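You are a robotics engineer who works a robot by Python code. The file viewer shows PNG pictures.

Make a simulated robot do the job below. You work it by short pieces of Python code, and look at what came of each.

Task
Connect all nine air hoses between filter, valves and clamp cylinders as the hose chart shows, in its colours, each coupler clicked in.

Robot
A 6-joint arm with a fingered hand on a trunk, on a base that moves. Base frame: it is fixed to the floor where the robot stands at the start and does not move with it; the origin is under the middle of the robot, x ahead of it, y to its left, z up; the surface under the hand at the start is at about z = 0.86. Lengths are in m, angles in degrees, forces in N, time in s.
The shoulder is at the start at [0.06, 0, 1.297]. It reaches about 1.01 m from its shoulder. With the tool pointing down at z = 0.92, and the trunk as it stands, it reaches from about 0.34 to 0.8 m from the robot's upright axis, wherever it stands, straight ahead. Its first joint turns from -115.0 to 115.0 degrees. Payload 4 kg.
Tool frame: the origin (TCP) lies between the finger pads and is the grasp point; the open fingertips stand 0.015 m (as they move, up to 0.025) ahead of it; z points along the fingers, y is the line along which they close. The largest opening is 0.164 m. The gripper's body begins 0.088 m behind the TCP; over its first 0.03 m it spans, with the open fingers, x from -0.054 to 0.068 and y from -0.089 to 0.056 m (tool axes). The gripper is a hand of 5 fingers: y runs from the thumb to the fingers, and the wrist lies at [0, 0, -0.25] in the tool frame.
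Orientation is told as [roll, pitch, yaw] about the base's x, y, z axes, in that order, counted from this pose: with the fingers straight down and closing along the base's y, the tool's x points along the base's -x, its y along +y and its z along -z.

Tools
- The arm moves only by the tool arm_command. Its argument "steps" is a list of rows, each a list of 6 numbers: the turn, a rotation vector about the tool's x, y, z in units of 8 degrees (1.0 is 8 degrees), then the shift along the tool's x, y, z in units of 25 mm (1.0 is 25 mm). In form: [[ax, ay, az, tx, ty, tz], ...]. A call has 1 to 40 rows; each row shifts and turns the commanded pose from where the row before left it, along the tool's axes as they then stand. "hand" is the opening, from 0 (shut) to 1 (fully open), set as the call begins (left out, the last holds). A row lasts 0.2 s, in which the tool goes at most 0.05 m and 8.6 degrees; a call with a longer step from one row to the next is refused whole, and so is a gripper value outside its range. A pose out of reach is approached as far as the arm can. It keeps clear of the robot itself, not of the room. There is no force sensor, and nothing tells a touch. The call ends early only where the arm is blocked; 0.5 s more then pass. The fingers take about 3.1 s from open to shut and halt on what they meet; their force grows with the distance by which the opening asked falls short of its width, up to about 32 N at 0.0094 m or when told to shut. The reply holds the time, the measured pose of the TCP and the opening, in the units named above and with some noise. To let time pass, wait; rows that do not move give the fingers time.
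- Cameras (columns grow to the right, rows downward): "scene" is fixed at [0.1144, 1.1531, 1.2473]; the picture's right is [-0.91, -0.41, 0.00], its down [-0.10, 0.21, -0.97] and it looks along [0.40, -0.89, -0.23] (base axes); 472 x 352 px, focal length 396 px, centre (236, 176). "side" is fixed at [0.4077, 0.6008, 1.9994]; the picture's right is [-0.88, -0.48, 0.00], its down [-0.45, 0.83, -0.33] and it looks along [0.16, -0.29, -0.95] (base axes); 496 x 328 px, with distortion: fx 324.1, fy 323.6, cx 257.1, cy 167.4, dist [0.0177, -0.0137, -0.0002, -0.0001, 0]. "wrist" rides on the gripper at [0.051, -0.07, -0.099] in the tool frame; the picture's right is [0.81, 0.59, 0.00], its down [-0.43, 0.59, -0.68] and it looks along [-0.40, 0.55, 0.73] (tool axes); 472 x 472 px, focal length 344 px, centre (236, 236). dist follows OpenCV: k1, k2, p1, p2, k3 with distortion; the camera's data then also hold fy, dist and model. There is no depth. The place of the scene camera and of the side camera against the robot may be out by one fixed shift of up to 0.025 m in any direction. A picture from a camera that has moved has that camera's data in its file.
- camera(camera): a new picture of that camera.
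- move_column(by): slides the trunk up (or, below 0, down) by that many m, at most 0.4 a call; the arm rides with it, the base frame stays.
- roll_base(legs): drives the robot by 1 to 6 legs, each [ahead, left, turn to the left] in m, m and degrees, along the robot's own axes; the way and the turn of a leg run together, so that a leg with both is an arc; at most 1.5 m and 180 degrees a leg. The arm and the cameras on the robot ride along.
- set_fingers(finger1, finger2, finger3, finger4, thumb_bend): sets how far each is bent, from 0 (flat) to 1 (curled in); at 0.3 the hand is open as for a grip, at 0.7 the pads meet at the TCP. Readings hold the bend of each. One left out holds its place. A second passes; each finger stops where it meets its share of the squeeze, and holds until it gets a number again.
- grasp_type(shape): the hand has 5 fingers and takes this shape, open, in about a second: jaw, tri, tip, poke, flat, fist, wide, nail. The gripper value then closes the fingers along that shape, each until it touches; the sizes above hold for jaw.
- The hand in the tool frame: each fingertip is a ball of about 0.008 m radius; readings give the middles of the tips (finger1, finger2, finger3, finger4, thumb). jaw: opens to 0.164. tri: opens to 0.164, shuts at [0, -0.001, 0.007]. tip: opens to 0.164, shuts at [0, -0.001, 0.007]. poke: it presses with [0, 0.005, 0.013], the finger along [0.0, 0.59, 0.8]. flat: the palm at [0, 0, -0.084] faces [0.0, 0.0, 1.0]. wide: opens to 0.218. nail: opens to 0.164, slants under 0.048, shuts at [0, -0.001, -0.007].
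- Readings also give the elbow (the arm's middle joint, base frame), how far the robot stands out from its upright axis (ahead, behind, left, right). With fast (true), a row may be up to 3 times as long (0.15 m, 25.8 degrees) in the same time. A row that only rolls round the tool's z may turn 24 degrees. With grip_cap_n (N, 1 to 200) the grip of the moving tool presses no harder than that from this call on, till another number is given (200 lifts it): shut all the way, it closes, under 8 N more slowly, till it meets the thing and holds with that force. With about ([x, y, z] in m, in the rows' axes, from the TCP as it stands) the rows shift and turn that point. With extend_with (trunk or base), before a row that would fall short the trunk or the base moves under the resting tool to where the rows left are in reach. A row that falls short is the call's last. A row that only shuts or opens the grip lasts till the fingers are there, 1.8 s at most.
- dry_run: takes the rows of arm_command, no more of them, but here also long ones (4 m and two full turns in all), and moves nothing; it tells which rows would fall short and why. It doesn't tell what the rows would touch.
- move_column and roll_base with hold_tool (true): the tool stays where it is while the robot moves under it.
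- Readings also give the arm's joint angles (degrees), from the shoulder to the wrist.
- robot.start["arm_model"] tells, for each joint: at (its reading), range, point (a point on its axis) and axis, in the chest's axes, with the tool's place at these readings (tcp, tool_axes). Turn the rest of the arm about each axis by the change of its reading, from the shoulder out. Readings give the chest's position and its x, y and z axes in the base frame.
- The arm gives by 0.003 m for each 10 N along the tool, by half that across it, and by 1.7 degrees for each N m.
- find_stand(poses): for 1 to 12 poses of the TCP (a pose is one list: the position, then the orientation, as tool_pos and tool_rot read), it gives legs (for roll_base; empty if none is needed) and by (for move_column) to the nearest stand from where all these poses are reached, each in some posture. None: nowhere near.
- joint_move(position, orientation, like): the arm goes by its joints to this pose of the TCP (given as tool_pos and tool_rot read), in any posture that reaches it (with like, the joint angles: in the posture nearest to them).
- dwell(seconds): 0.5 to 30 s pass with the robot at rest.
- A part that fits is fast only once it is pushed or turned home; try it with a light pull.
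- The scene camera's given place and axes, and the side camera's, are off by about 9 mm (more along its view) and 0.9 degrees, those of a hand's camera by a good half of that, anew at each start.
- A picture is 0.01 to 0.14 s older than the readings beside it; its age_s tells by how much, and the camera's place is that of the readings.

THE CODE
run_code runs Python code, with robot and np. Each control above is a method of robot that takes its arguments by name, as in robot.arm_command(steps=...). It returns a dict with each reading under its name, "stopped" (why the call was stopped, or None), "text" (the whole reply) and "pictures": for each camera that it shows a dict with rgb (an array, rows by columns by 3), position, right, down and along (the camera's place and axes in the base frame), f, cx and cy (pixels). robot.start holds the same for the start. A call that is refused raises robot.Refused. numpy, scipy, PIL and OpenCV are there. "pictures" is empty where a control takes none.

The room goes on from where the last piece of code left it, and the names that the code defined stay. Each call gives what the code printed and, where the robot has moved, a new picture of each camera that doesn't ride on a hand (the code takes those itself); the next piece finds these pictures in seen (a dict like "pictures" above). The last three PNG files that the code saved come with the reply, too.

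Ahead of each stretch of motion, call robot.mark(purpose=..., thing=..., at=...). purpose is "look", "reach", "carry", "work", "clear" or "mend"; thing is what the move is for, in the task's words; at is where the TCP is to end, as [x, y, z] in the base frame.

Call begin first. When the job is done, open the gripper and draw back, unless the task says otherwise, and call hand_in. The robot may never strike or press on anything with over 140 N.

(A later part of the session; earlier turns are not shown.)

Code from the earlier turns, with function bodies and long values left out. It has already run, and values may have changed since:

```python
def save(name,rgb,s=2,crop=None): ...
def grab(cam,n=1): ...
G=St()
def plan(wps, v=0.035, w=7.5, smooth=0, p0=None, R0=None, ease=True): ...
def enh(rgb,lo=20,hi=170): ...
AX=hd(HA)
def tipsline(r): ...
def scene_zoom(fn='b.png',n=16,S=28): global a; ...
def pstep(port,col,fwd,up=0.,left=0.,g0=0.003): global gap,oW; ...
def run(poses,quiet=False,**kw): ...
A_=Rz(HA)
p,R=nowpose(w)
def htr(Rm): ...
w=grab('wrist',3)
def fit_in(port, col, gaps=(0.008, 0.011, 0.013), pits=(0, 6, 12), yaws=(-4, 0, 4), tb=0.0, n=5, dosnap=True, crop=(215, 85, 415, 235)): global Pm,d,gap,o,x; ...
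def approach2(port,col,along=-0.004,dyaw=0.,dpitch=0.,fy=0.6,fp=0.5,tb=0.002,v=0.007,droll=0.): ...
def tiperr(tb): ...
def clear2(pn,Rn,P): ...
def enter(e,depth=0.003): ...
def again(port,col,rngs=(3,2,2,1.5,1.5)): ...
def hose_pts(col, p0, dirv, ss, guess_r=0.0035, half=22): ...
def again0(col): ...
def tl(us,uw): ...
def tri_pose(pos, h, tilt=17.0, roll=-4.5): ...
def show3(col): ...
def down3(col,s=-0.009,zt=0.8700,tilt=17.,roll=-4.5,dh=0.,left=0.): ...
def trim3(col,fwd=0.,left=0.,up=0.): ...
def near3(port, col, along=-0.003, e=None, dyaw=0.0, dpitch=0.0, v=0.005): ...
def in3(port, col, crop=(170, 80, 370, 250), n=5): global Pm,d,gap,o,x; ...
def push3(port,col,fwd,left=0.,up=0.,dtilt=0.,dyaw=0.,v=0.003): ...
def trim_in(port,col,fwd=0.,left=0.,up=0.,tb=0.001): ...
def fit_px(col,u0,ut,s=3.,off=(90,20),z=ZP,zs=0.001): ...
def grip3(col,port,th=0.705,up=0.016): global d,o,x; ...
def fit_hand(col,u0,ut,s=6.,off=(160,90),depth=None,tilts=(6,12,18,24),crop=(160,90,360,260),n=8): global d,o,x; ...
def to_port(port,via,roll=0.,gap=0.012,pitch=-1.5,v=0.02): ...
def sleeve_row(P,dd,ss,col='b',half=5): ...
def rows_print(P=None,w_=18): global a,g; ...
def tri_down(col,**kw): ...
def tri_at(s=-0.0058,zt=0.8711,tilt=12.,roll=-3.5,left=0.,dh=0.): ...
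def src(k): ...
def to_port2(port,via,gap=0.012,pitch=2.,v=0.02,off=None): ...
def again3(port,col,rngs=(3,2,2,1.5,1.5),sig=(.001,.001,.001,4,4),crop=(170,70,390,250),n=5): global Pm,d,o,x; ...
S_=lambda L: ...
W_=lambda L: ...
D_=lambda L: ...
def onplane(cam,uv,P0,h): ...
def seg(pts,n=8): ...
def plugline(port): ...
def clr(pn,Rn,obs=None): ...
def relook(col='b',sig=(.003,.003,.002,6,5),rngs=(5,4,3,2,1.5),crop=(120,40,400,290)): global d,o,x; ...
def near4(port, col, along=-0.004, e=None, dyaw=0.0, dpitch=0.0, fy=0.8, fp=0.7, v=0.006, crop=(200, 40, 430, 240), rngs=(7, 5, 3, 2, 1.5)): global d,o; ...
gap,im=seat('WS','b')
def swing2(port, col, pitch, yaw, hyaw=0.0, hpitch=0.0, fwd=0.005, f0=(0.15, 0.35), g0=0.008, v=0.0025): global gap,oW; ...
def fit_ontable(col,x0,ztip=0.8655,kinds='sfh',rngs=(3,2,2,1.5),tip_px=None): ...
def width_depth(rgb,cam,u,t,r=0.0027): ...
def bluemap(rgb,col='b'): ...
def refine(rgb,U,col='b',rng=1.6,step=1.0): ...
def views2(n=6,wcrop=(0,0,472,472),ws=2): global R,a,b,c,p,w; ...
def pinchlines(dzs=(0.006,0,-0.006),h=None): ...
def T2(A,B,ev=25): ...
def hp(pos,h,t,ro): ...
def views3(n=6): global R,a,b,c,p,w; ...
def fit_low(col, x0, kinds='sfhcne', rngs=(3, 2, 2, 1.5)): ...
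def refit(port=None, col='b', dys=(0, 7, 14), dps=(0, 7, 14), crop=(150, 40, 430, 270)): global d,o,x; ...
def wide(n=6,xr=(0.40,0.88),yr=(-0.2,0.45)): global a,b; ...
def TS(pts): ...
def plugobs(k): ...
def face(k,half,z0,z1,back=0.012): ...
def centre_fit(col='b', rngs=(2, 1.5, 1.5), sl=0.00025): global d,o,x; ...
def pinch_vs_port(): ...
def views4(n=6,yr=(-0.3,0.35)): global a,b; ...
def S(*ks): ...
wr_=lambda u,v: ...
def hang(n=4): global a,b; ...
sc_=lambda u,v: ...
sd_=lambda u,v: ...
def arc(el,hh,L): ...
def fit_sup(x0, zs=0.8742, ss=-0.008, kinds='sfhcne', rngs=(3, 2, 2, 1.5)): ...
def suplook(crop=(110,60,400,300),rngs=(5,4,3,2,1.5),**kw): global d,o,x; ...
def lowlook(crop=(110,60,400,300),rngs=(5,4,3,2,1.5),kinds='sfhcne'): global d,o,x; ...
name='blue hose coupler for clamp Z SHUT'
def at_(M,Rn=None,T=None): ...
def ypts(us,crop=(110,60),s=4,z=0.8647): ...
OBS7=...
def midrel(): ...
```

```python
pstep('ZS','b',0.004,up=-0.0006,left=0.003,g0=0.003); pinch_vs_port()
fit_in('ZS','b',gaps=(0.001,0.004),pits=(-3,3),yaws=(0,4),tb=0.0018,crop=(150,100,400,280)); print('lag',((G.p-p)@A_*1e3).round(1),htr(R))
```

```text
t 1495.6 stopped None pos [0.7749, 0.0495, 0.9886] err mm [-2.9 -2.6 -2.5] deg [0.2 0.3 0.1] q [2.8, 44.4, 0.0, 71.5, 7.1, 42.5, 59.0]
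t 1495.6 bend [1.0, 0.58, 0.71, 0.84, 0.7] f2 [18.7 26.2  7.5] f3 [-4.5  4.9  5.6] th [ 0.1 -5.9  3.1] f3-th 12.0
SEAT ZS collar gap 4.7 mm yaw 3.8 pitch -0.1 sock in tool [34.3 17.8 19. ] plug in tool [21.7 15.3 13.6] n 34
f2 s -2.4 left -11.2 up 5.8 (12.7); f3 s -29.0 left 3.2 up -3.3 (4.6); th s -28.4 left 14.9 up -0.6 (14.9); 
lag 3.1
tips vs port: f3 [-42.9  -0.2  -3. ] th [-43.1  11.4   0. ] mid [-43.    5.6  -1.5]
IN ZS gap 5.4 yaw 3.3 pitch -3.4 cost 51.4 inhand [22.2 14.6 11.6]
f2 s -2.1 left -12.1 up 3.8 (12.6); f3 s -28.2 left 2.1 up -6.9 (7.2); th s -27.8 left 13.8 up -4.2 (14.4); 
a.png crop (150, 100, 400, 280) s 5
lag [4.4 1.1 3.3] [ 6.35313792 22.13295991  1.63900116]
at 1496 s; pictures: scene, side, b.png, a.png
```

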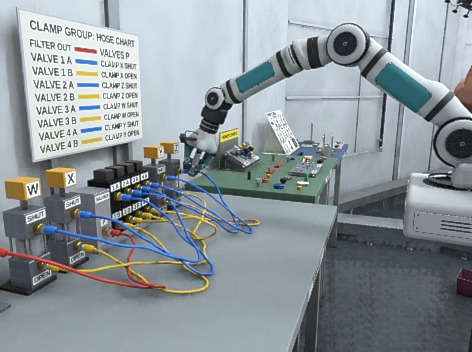

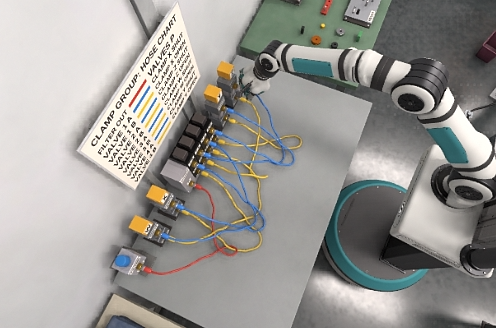

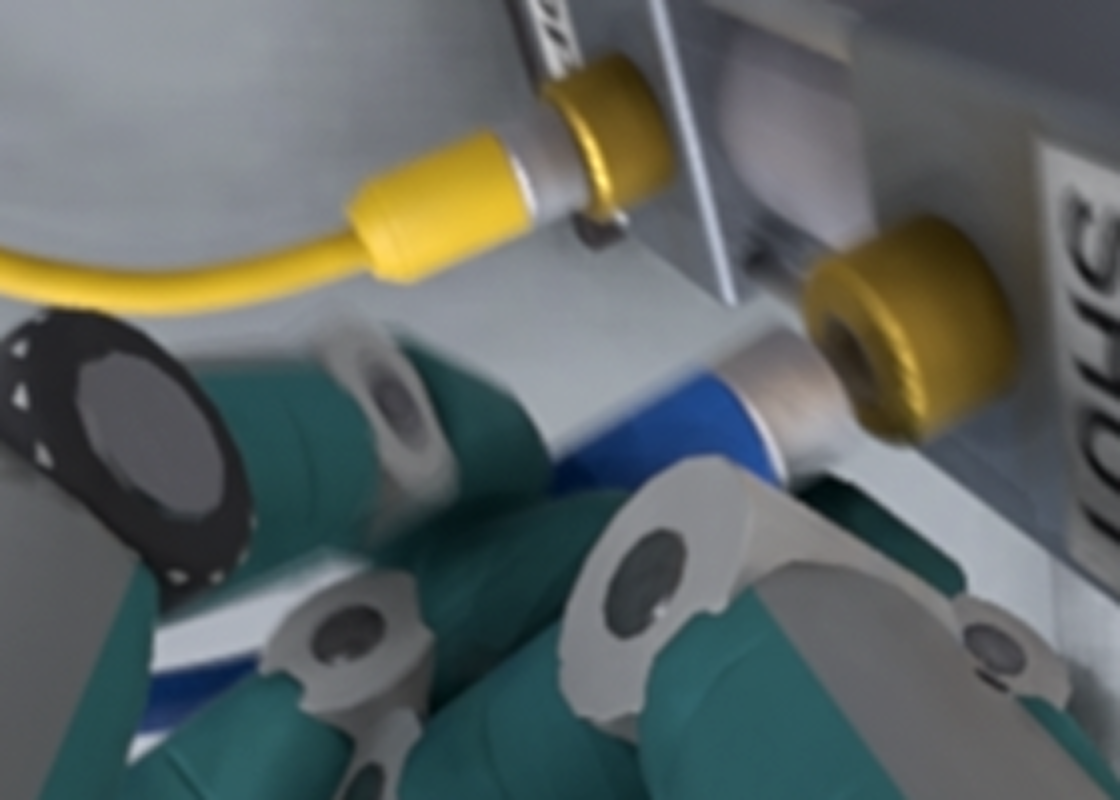

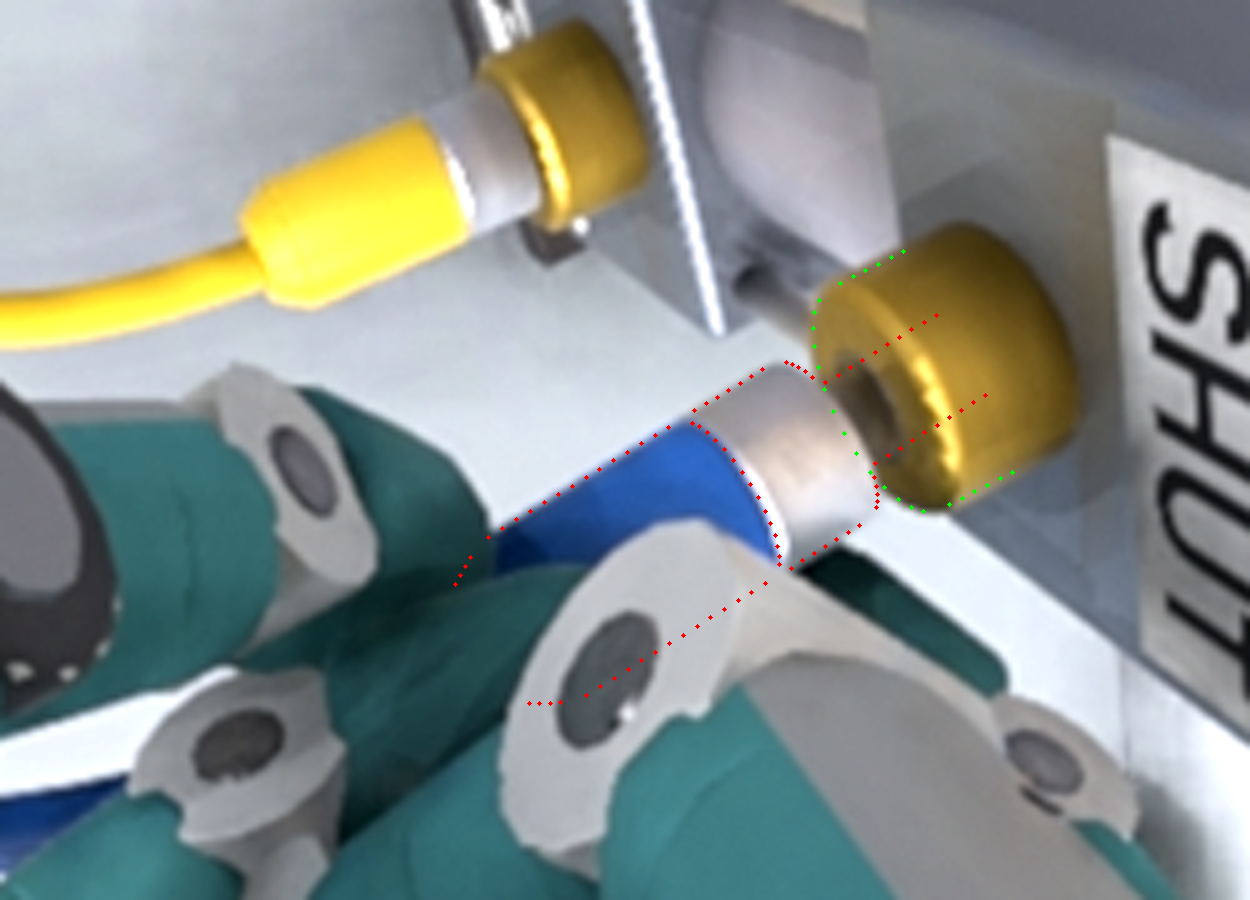

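```python
z_=scene_zoom('c.png',n=32); rows_print()
a=grab('scene',24); save('b.png',a['rgb'],16,(160,145,230,205))
save('a.png',enh(w['rgb'],5,220),2.5)
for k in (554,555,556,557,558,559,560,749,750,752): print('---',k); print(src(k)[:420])
```

```text
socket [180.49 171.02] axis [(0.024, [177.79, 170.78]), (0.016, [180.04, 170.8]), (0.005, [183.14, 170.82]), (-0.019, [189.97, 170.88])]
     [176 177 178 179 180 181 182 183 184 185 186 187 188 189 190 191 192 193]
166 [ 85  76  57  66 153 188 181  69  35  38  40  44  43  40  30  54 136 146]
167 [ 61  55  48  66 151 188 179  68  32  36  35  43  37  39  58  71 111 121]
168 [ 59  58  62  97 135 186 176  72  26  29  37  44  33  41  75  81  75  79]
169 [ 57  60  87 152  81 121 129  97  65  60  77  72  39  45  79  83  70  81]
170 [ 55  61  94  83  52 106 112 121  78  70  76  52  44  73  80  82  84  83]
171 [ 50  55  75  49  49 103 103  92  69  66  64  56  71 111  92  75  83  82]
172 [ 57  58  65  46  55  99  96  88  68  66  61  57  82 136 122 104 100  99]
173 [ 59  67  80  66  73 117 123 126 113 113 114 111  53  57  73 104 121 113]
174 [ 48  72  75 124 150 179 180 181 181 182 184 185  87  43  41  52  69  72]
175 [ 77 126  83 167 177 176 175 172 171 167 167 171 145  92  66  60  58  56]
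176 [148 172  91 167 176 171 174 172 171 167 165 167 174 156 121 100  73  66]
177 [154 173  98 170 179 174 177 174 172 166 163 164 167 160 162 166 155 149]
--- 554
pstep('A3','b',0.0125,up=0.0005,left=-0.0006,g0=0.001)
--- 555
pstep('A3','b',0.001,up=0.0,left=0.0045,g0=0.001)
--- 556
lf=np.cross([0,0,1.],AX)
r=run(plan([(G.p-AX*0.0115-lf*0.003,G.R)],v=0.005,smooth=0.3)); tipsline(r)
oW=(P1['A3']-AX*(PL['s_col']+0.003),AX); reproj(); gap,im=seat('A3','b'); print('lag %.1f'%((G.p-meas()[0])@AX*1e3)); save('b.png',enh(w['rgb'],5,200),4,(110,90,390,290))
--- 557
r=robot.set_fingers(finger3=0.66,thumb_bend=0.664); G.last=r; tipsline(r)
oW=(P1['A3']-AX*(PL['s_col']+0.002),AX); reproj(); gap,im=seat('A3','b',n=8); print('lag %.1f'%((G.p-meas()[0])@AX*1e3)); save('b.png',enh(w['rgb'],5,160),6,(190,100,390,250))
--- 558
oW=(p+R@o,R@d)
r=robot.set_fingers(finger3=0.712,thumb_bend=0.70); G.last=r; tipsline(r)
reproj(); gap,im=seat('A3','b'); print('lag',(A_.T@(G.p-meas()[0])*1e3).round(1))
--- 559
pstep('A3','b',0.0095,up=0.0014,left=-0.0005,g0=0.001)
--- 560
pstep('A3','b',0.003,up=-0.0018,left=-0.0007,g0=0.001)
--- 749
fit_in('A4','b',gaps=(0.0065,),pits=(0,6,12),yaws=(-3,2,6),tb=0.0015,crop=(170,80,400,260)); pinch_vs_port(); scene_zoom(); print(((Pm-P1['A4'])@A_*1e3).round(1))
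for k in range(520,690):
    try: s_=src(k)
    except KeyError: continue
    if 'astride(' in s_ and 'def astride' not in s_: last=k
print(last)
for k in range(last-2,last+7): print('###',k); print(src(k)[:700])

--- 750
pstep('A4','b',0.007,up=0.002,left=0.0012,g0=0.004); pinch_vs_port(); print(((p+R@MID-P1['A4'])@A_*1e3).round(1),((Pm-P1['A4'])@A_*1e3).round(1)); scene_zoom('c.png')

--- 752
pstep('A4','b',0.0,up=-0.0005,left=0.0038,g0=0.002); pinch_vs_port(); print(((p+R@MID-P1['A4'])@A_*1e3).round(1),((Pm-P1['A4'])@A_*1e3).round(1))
at 1496 s; pictures: c.png, b.png, a.png
```

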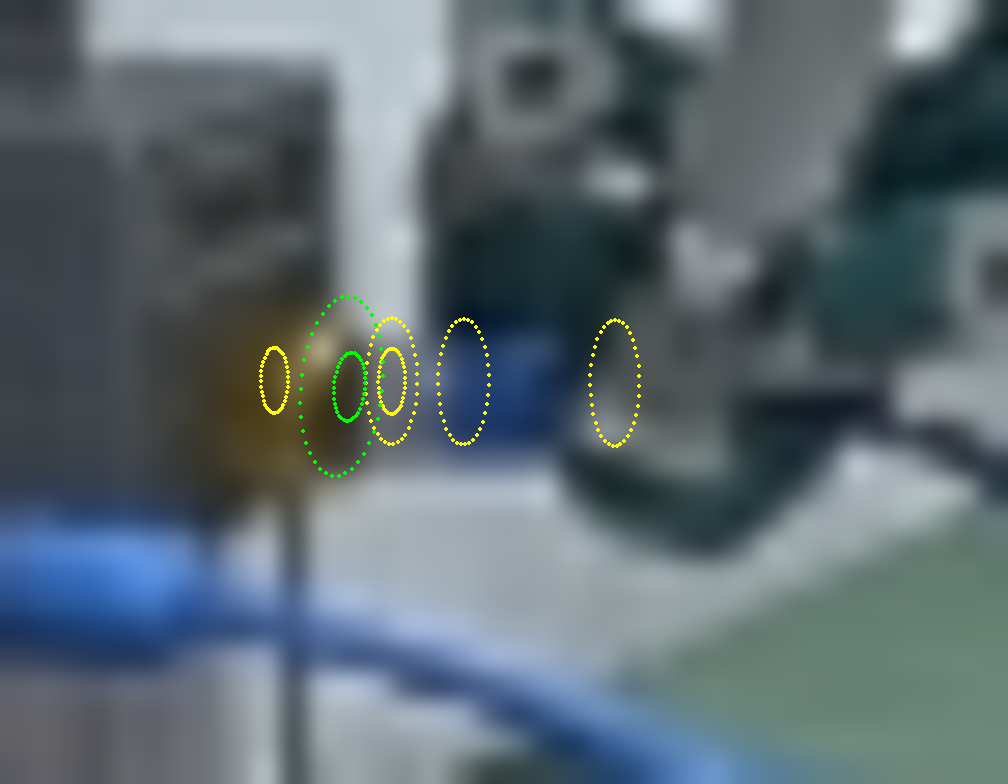

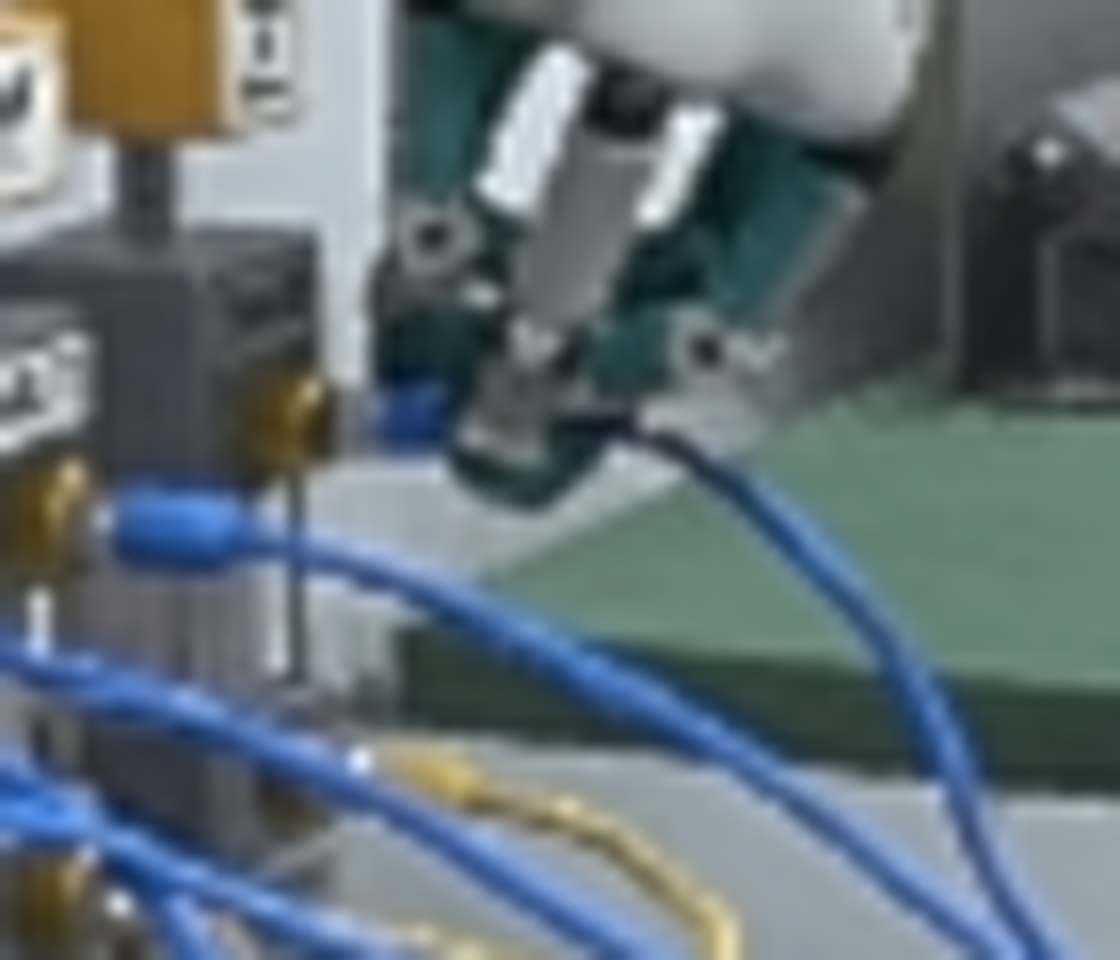

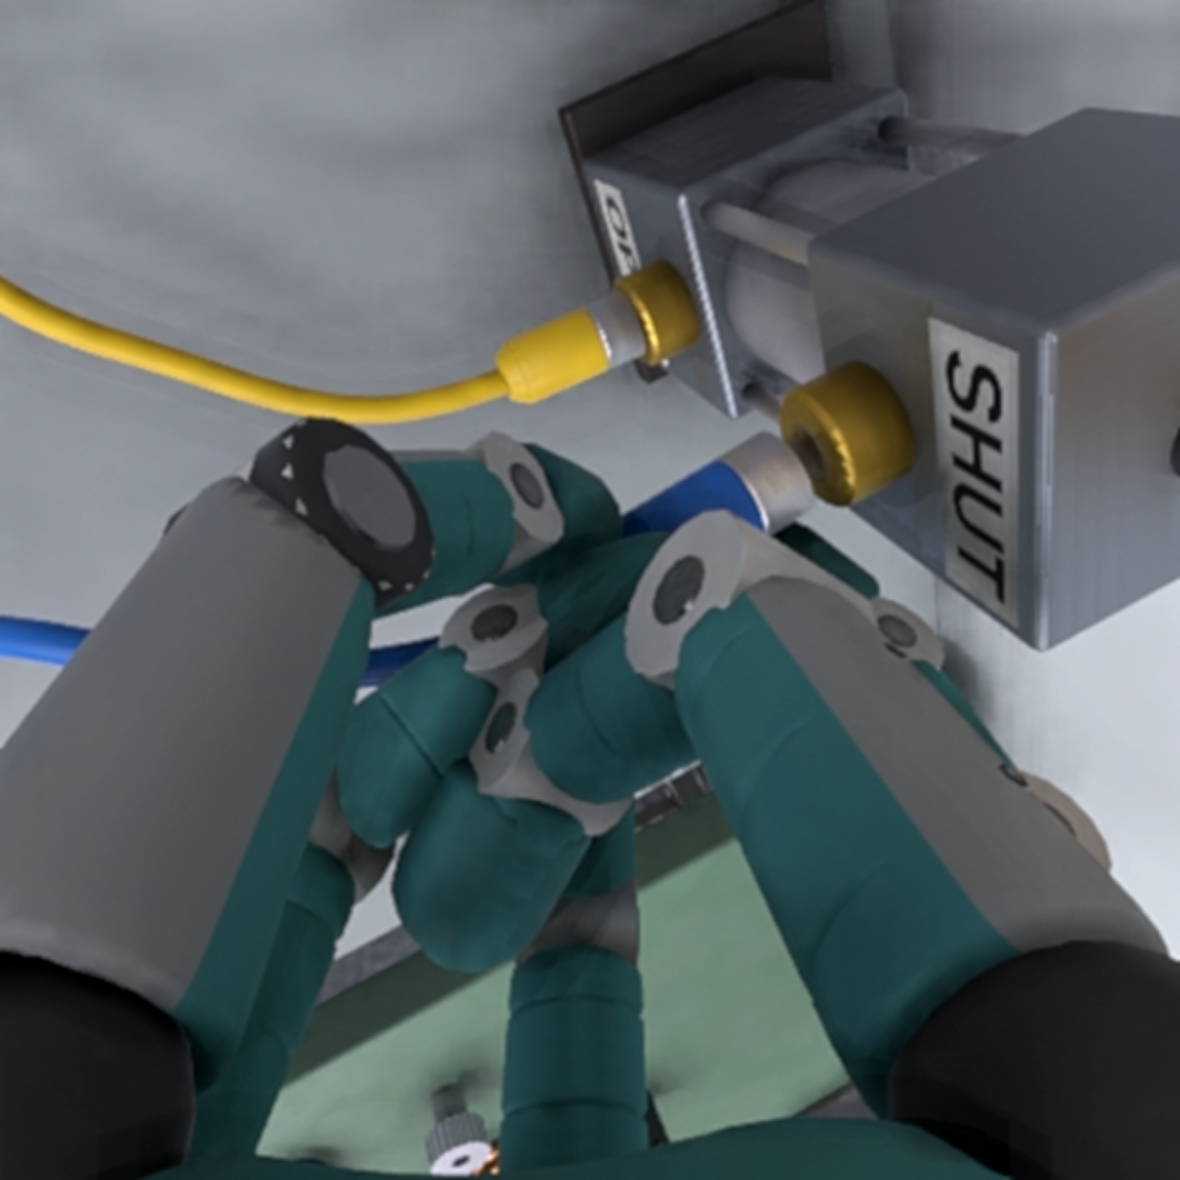

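```python
lf=np.cross([0,0,1.],AX)
robot.mark(purpose='mend',thing=name,at=[float(v) for v in G.p-AX*0.008])
r=run(plan([(G.p-AX*0.0052-lf*0.001-[0,0,0.002],G.R)],v=0.004,smooth=0.3)); tipsline(r)
r=robot.set_fingers(finger3=0.655,thumb_bend=0.659); G.last=r; tipsline(r)
fit_in('ZS','b',gaps=(0.005,0.008),pits=(-2,4),yaws=(-2,2),tb=0.0018,crop=(150,100,400,280)); pinch_vs_port(); print((midrel()[1]*1e3).round(1),'lag',((G.p-p)@A_*1e3).round(1),htr(R)); z_=scene_zoom()
```

```text
t 1497.0 stopped None pos [0.7707, 0.0505, 0.9862] err mm [-2.  -0.1 -2.9] deg [0.2 0.1 0.2] q [2.7, 43.7, 0.0, 72.9, 7.4, 41.5, 58.7]
t 1497.0 bend [1.0, 0.58, 0.7, 0.85, 0.71] f2 [18.3 26.8  6.9] f3 [-3.7  6.9  6. ] th [-0.5 -3.3  1.3] f3-th 11.7
t 1498.3 bend [1.0, 0.58, 0.65, 0.84, 0.65] f2 [18.3 26.8  6.9] f3 [-11.3  15.1   6.4] th [  0.1 -18.1   6.9] f3-th 35.1
IN ZS gap 5.5 yaw -0.4 pitch 2.7 cost 37.6 inhand [21.4 11.1 16.6]
f2 s -1.2 left -15.9 up 9.8 (18.7); f3 s -31.2 left -14.6 up -0.7 (14.6); th s -31.2 left 20.5 up -0.9 (20.6); 
a.png crop (150, 100, 400, 280) s 5
tips vs port: f3 [-45.8 -14.2  -3.8] th [-45.6  20.9  -3. ] mid [-45.7   3.4  -3.4]
[-28.6   3.5  -0.1] lag [-0.2  0.9 -0.2] [ 6.37709939 22.8639773   1.6127276 ]
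at 1498 s; pictures: scene, side, a.png, b.png
```

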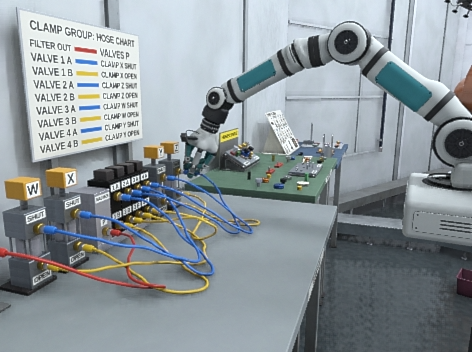

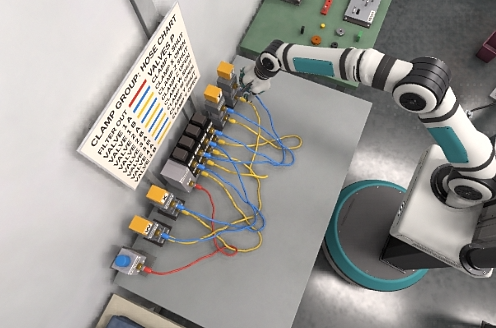

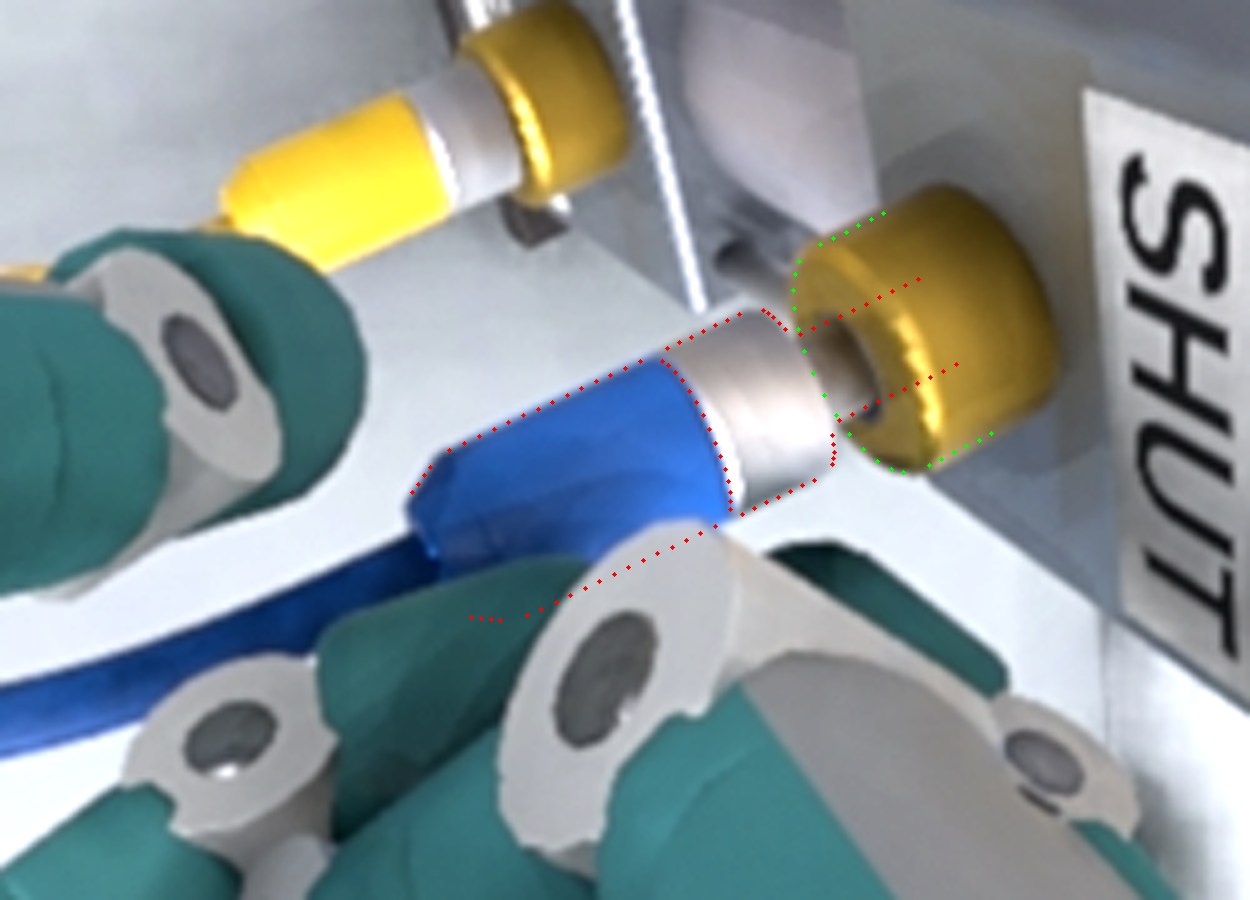

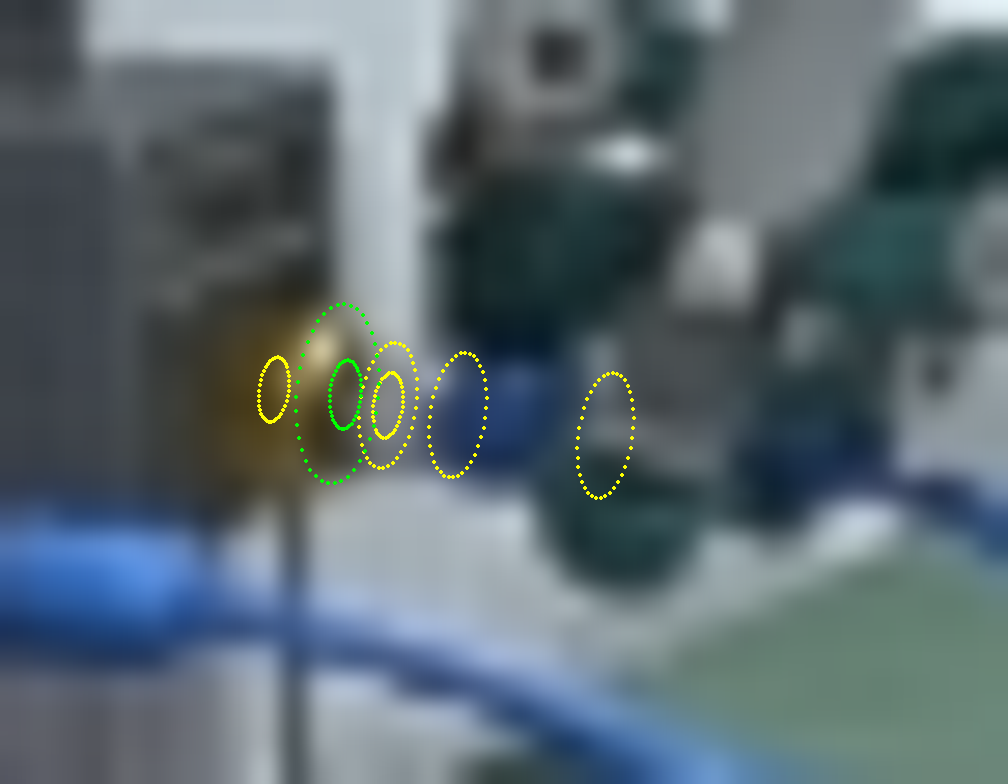

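```python
B_,m_=midrel(); mv=B_@(np.array([-0.0308,0.0034,0.0024])-m_); print((mv*1e3).round(1))
r=run(plan([(G.p+mv,G.R)],v=0.003,smooth=0.3)); tipsline(r)
robot.mark(purpose='work',thing=name,at=[float(v) for v in G.p+AX*0.008])
r=robot.set_fingers(finger3=0.712,thumb_bend=0.702); G.last=r; tipsline(r)
fit_in('ZS','b',gaps=(0.0055,),pits=(-1,4),yaws=(-2,2),tb=0.0018,crop=(150,100,400,280)); pinch_vs_port(); print((midrel()[1]*1e3).round(1),'lag',((G.p-p)@A_*1e3).round(1),htr(R)); z_=scene_zoom()
```

```text
[-2.3 -0.3  2.4]
t 1498.9 stopped None pos [0.7702, 0.0483, 0.9916] err mm [-0.2 -2.   0.1] deg [ 0.4 -0.4  0.1] q [2.9, 43.0, 0.0, 73.5, 7.5, 41.4, 58.5]
t 1498.9 bend [1.0, 0.58, 0.65, 0.84, 0.65] f2 [18.3 26.8  6.9] f3 [-11.3  15.1   6.4] th [  0.1 -18.1   6.9] f3-th 35.1
t 1499.8 bend [1.0, 0.58, 0.68, 0.84, 0.7] f2 [18.3 26.8  6.9] f3 [-6.   9.2  8.5] th [ 0.2 -9.7  7.6] f3-th 19.9
IN ZS gap 5.2 yaw 1.4 pitch 5.1 cost 36.3 inhand [22.9 11.8 20.2]
f2 s -4.0 left -15.6 up 12.7 (20.2); f3 s -30.6 left -6.1 up 2.6 (6.6); th s -30.6 left 13.8 up 3.4 (14.2); 
a.png crop (150, 100, 400, 280) s 5
tips vs port: f3 [-44.7  -7.2  -1.8] th [-45.3  12.7  -0.4] mid [-45.    2.8  -1.1]
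[-31.1   4.5   4. ] lag [0.5 1.3 0.3] [ 6.45915112 22.75965512  1.59258222]
at 1500 s; pictures: scene, side, a.png, b.png
```

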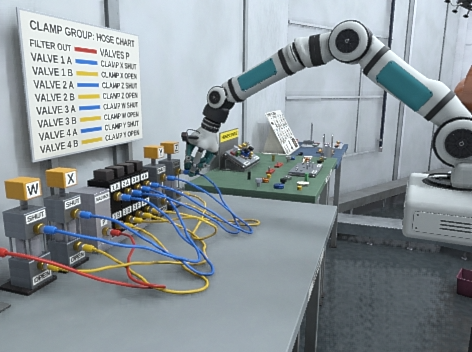

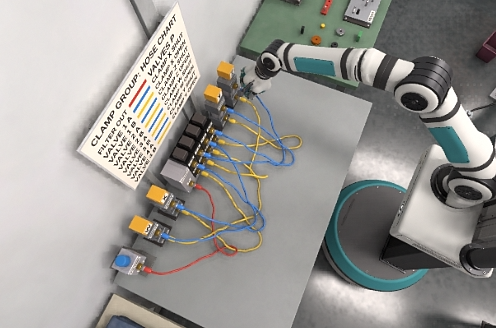

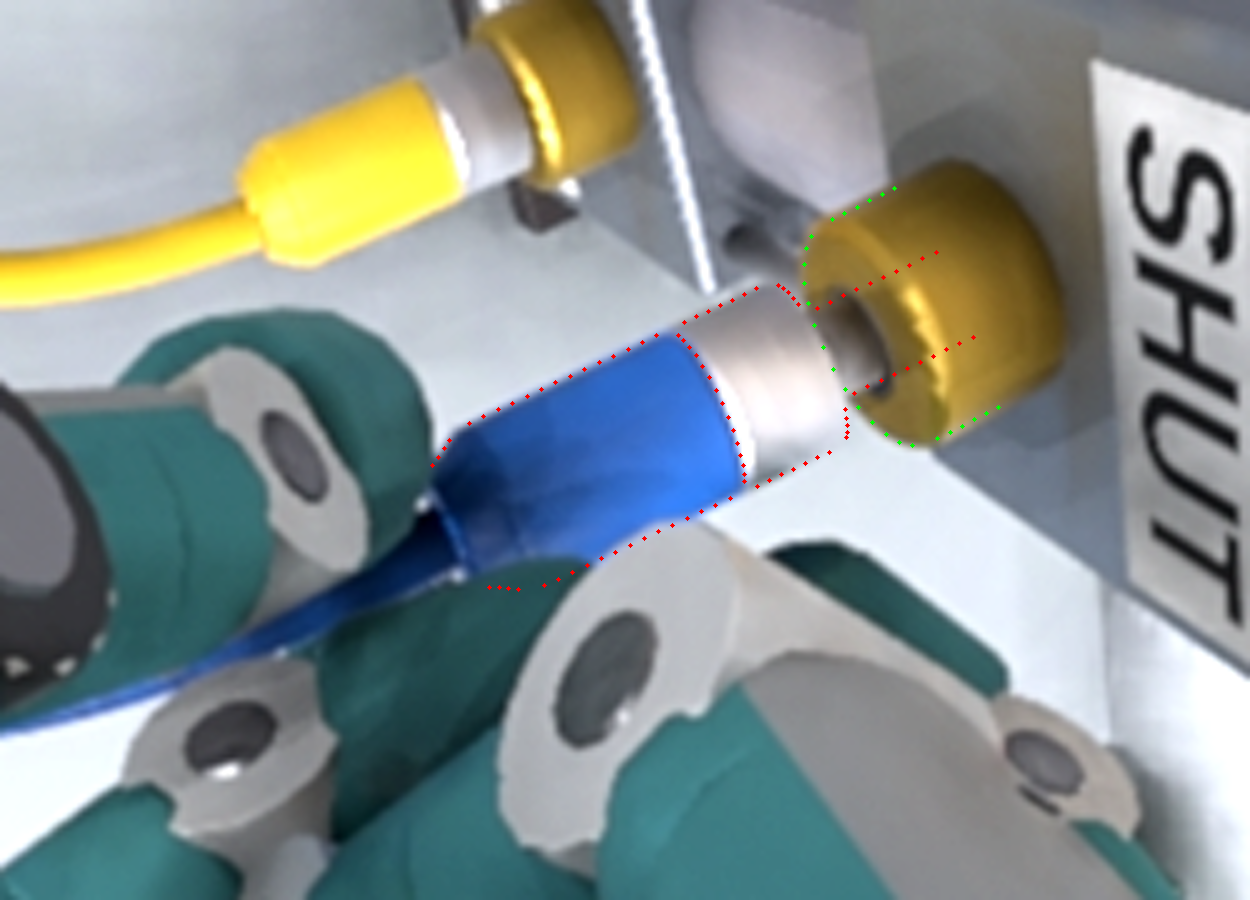

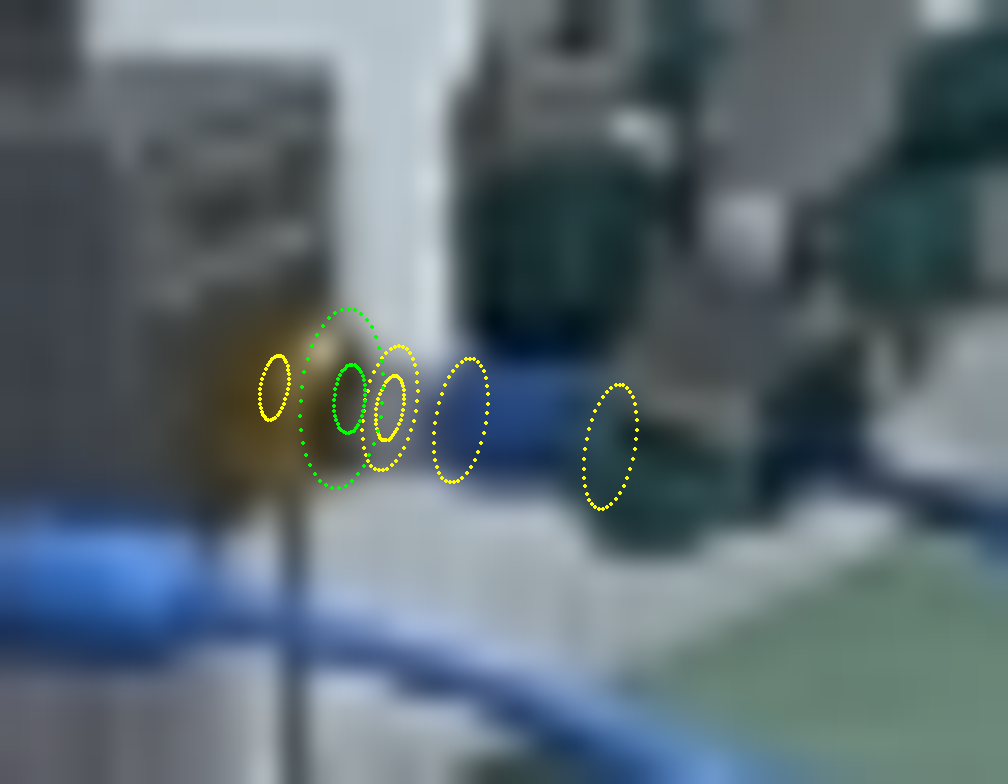

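```python
pstep('ZS','b',0.007,up=0.0018,left=0.0005,g0=0.003); pinch_vs_port()
fit_in('ZS','b',gaps=(0.001,0.004),pits=(-3,3),yaws=(0,4),tb=0.0018,crop=(150,100,400,280)); print('lag',((G.p-p)@A_*1e3).round(1),htr(R)); z_=scene_zoom('c.png')
```

```text
t 1500.9 stopped None pos [0.7753, 0.0494, 0.9925] err mm [-2.  -2.  -0.8] deg [0.2 0.1 0.1] q [2.8, 44.1, 0.0, 71.4, 7.2, 42.7, 58.9]
t 1500.9 bend [1.0, 0.58, 0.69, 0.84, 0.7] f2 [18.3 26.8  6.9] f3 [-7.9  5.8  7.2] th [  0.3 -11.2   7.8] f3-th 18.9
SEAT ZS collar gap 5.8 mm yaw -1.5 pitch 2.2 sock in tool [31.4 15.  23.2] plug in tool [18.6  9.5 17.9] n 48
f2 s 1.7 left -16.5 up 12.0 (20.4); f3 s -28.2 left -5.8 up 0.9 (5.9); th s -26.4 left 13.0 up 1.2 (13.0); 
lag 2.2
tips vs port: f3 [-43.2  -4.1  -0.6] th [-40.9  14.7   0.3] mid [-42.1   5.3  -0.1]
IN ZS gap 5.2 yaw -1.3 pitch 2.8 cost 35.7 inhand [18.5 10.1 18.8]
f2 s 1.3 left -15.9 up 12.9 (20.4); f3 s -28.6 left -5.1 up 2.0 (5.5); th s -26.7 left 13.7 up 2.3 (13.9); 
a.png crop (150, 100, 400, 280) s 5
lag [2.5 1.1 1.4] [ 6.43702432 22.43343486  1.59100584]
at 1501 s; pictures: scene, side, b.png, a.png, c.png
```

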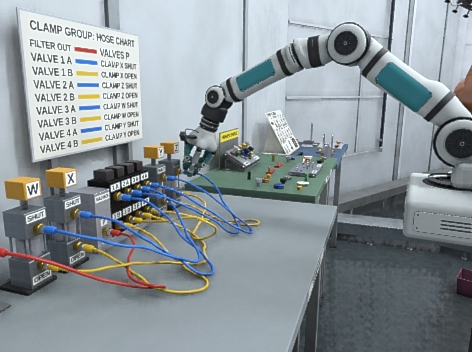

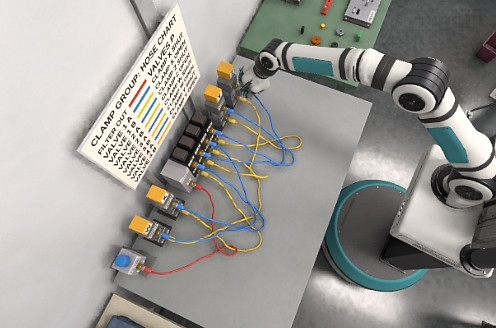

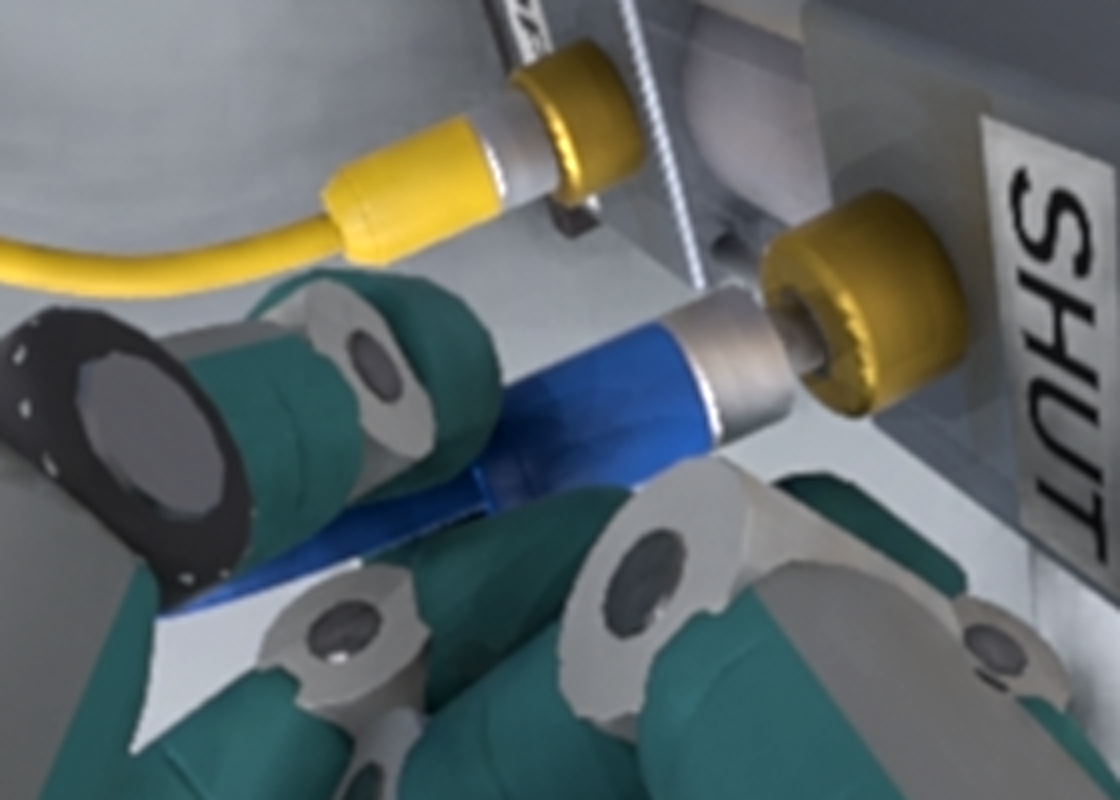

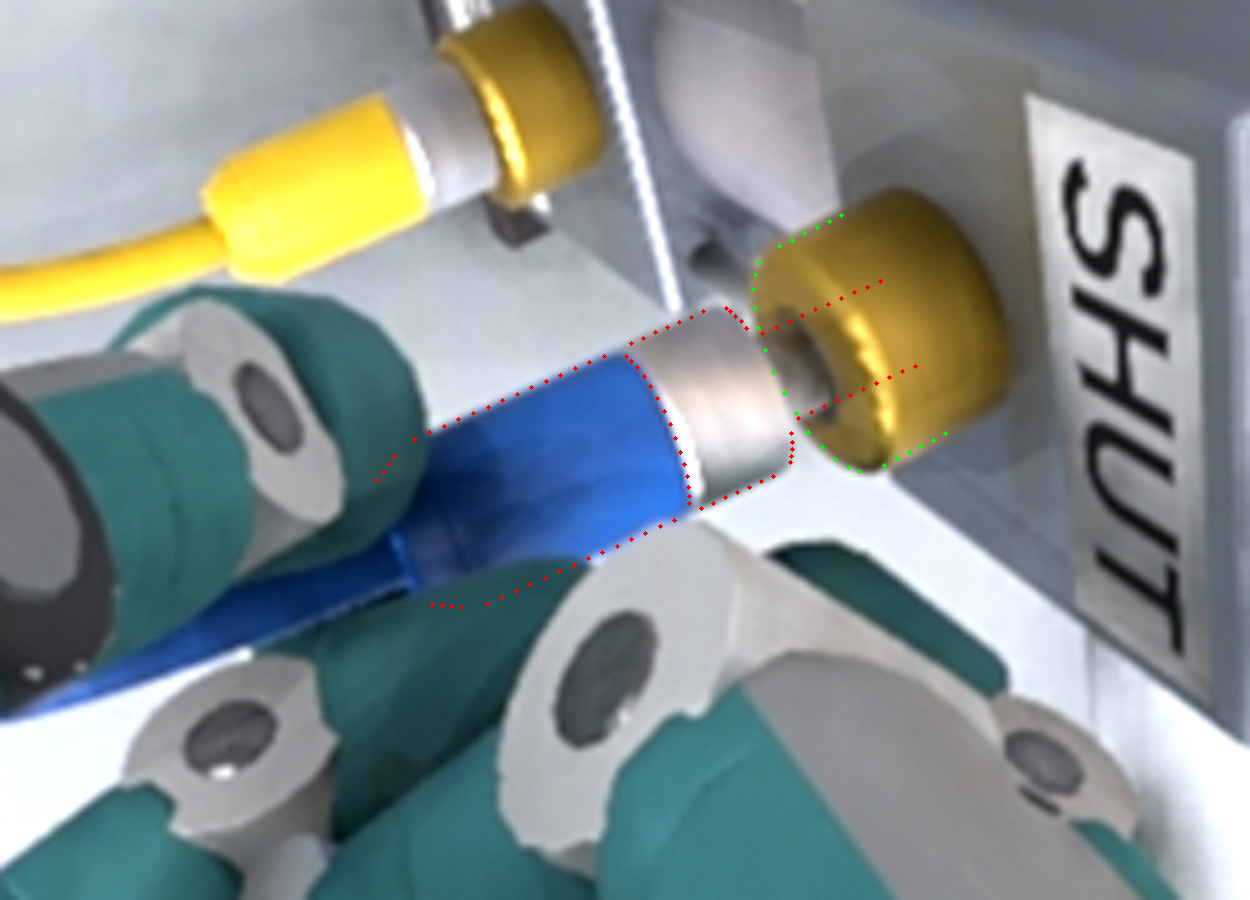

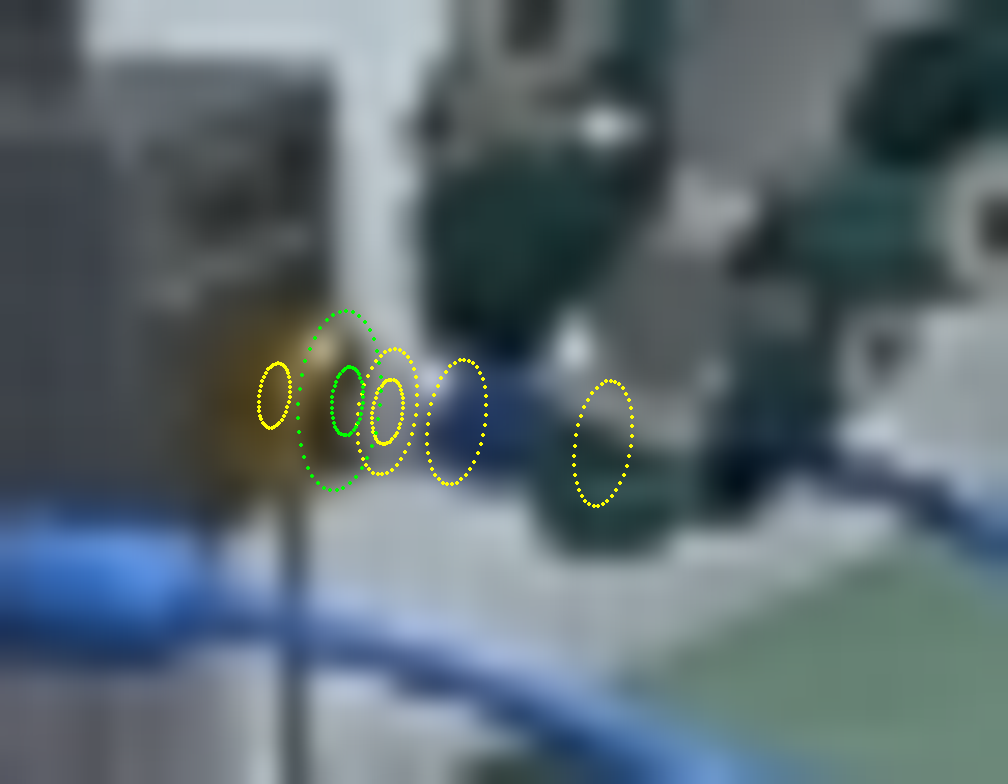

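```python
pstep('ZS','b',0.0065,up=0.0018,left=-0.0012,g0=0.002); pinch_vs_port()
fit_in('ZS','b',gaps=(0.001,0.004),pits=(-3,3),yaws=(0,),tb=0.0018,crop=(150,100,400,280)); print('lag',((G.p-p)@A_*1e3).round(1),htr(R),clr(p,R,OBS7)['Zface']); z_=scene_zoom('c.png')
```

```text
t 1502.0 stopped None pos [0.7797, 0.0488, 0.9929] err mm [-4.2 -2.1 -2.2] deg [0.3 0.5 0.3] q [2.8, 45.3, 0.0, 69.3, 7.1, 43.9, 59.0]
t 1502.0 bend [1.0, 0.58, 0.69, 0.84, 0.7] f2 [18.3 26.8  6.9] f3 [-7.9  7.   7.2] th [  0.3 -11.2   7.8] f3-th 20.0
SEAT ZS collar gap -0.5 mm yaw 2.1 pitch 0.8 sock in tool [26.8 11.5 21.3] plug in tool [19.   9.6 18.2] n 47
f2 s -0.1 left -16.6 up 12.2 (20.6); f3 s -28.7 left -5.3 up 0.7 (5.3); th s -26.0 left 14.5 up 0.9 (14.6); 
lag 4.4
tips vs port: f3 [-37.   -7.1  -0.1] th [-35.1  12.8   0.7] mid [-36.1   2.8   0.3]
IN ZS gap -1.0 yaw 3.9 pitch 3.1 cost 36.9 inhand [19.2 10.  18.8]
f2 s -0.7 left -16.2 up 12.6 (20.6); f3 s -29.3 left -4.0 up 2.2 (4.5); th s -26.0 left 15.7 up 2.4 (15.9); 
a.png crop (150, 100, 400, 280) s 5
lag [4.1 1.  2.7] [ 6.51647448 22.10898313  1.68996384] (10, 'f2')
at 1502 s; pictures: scene, side, b.png, a.png, c.png
```

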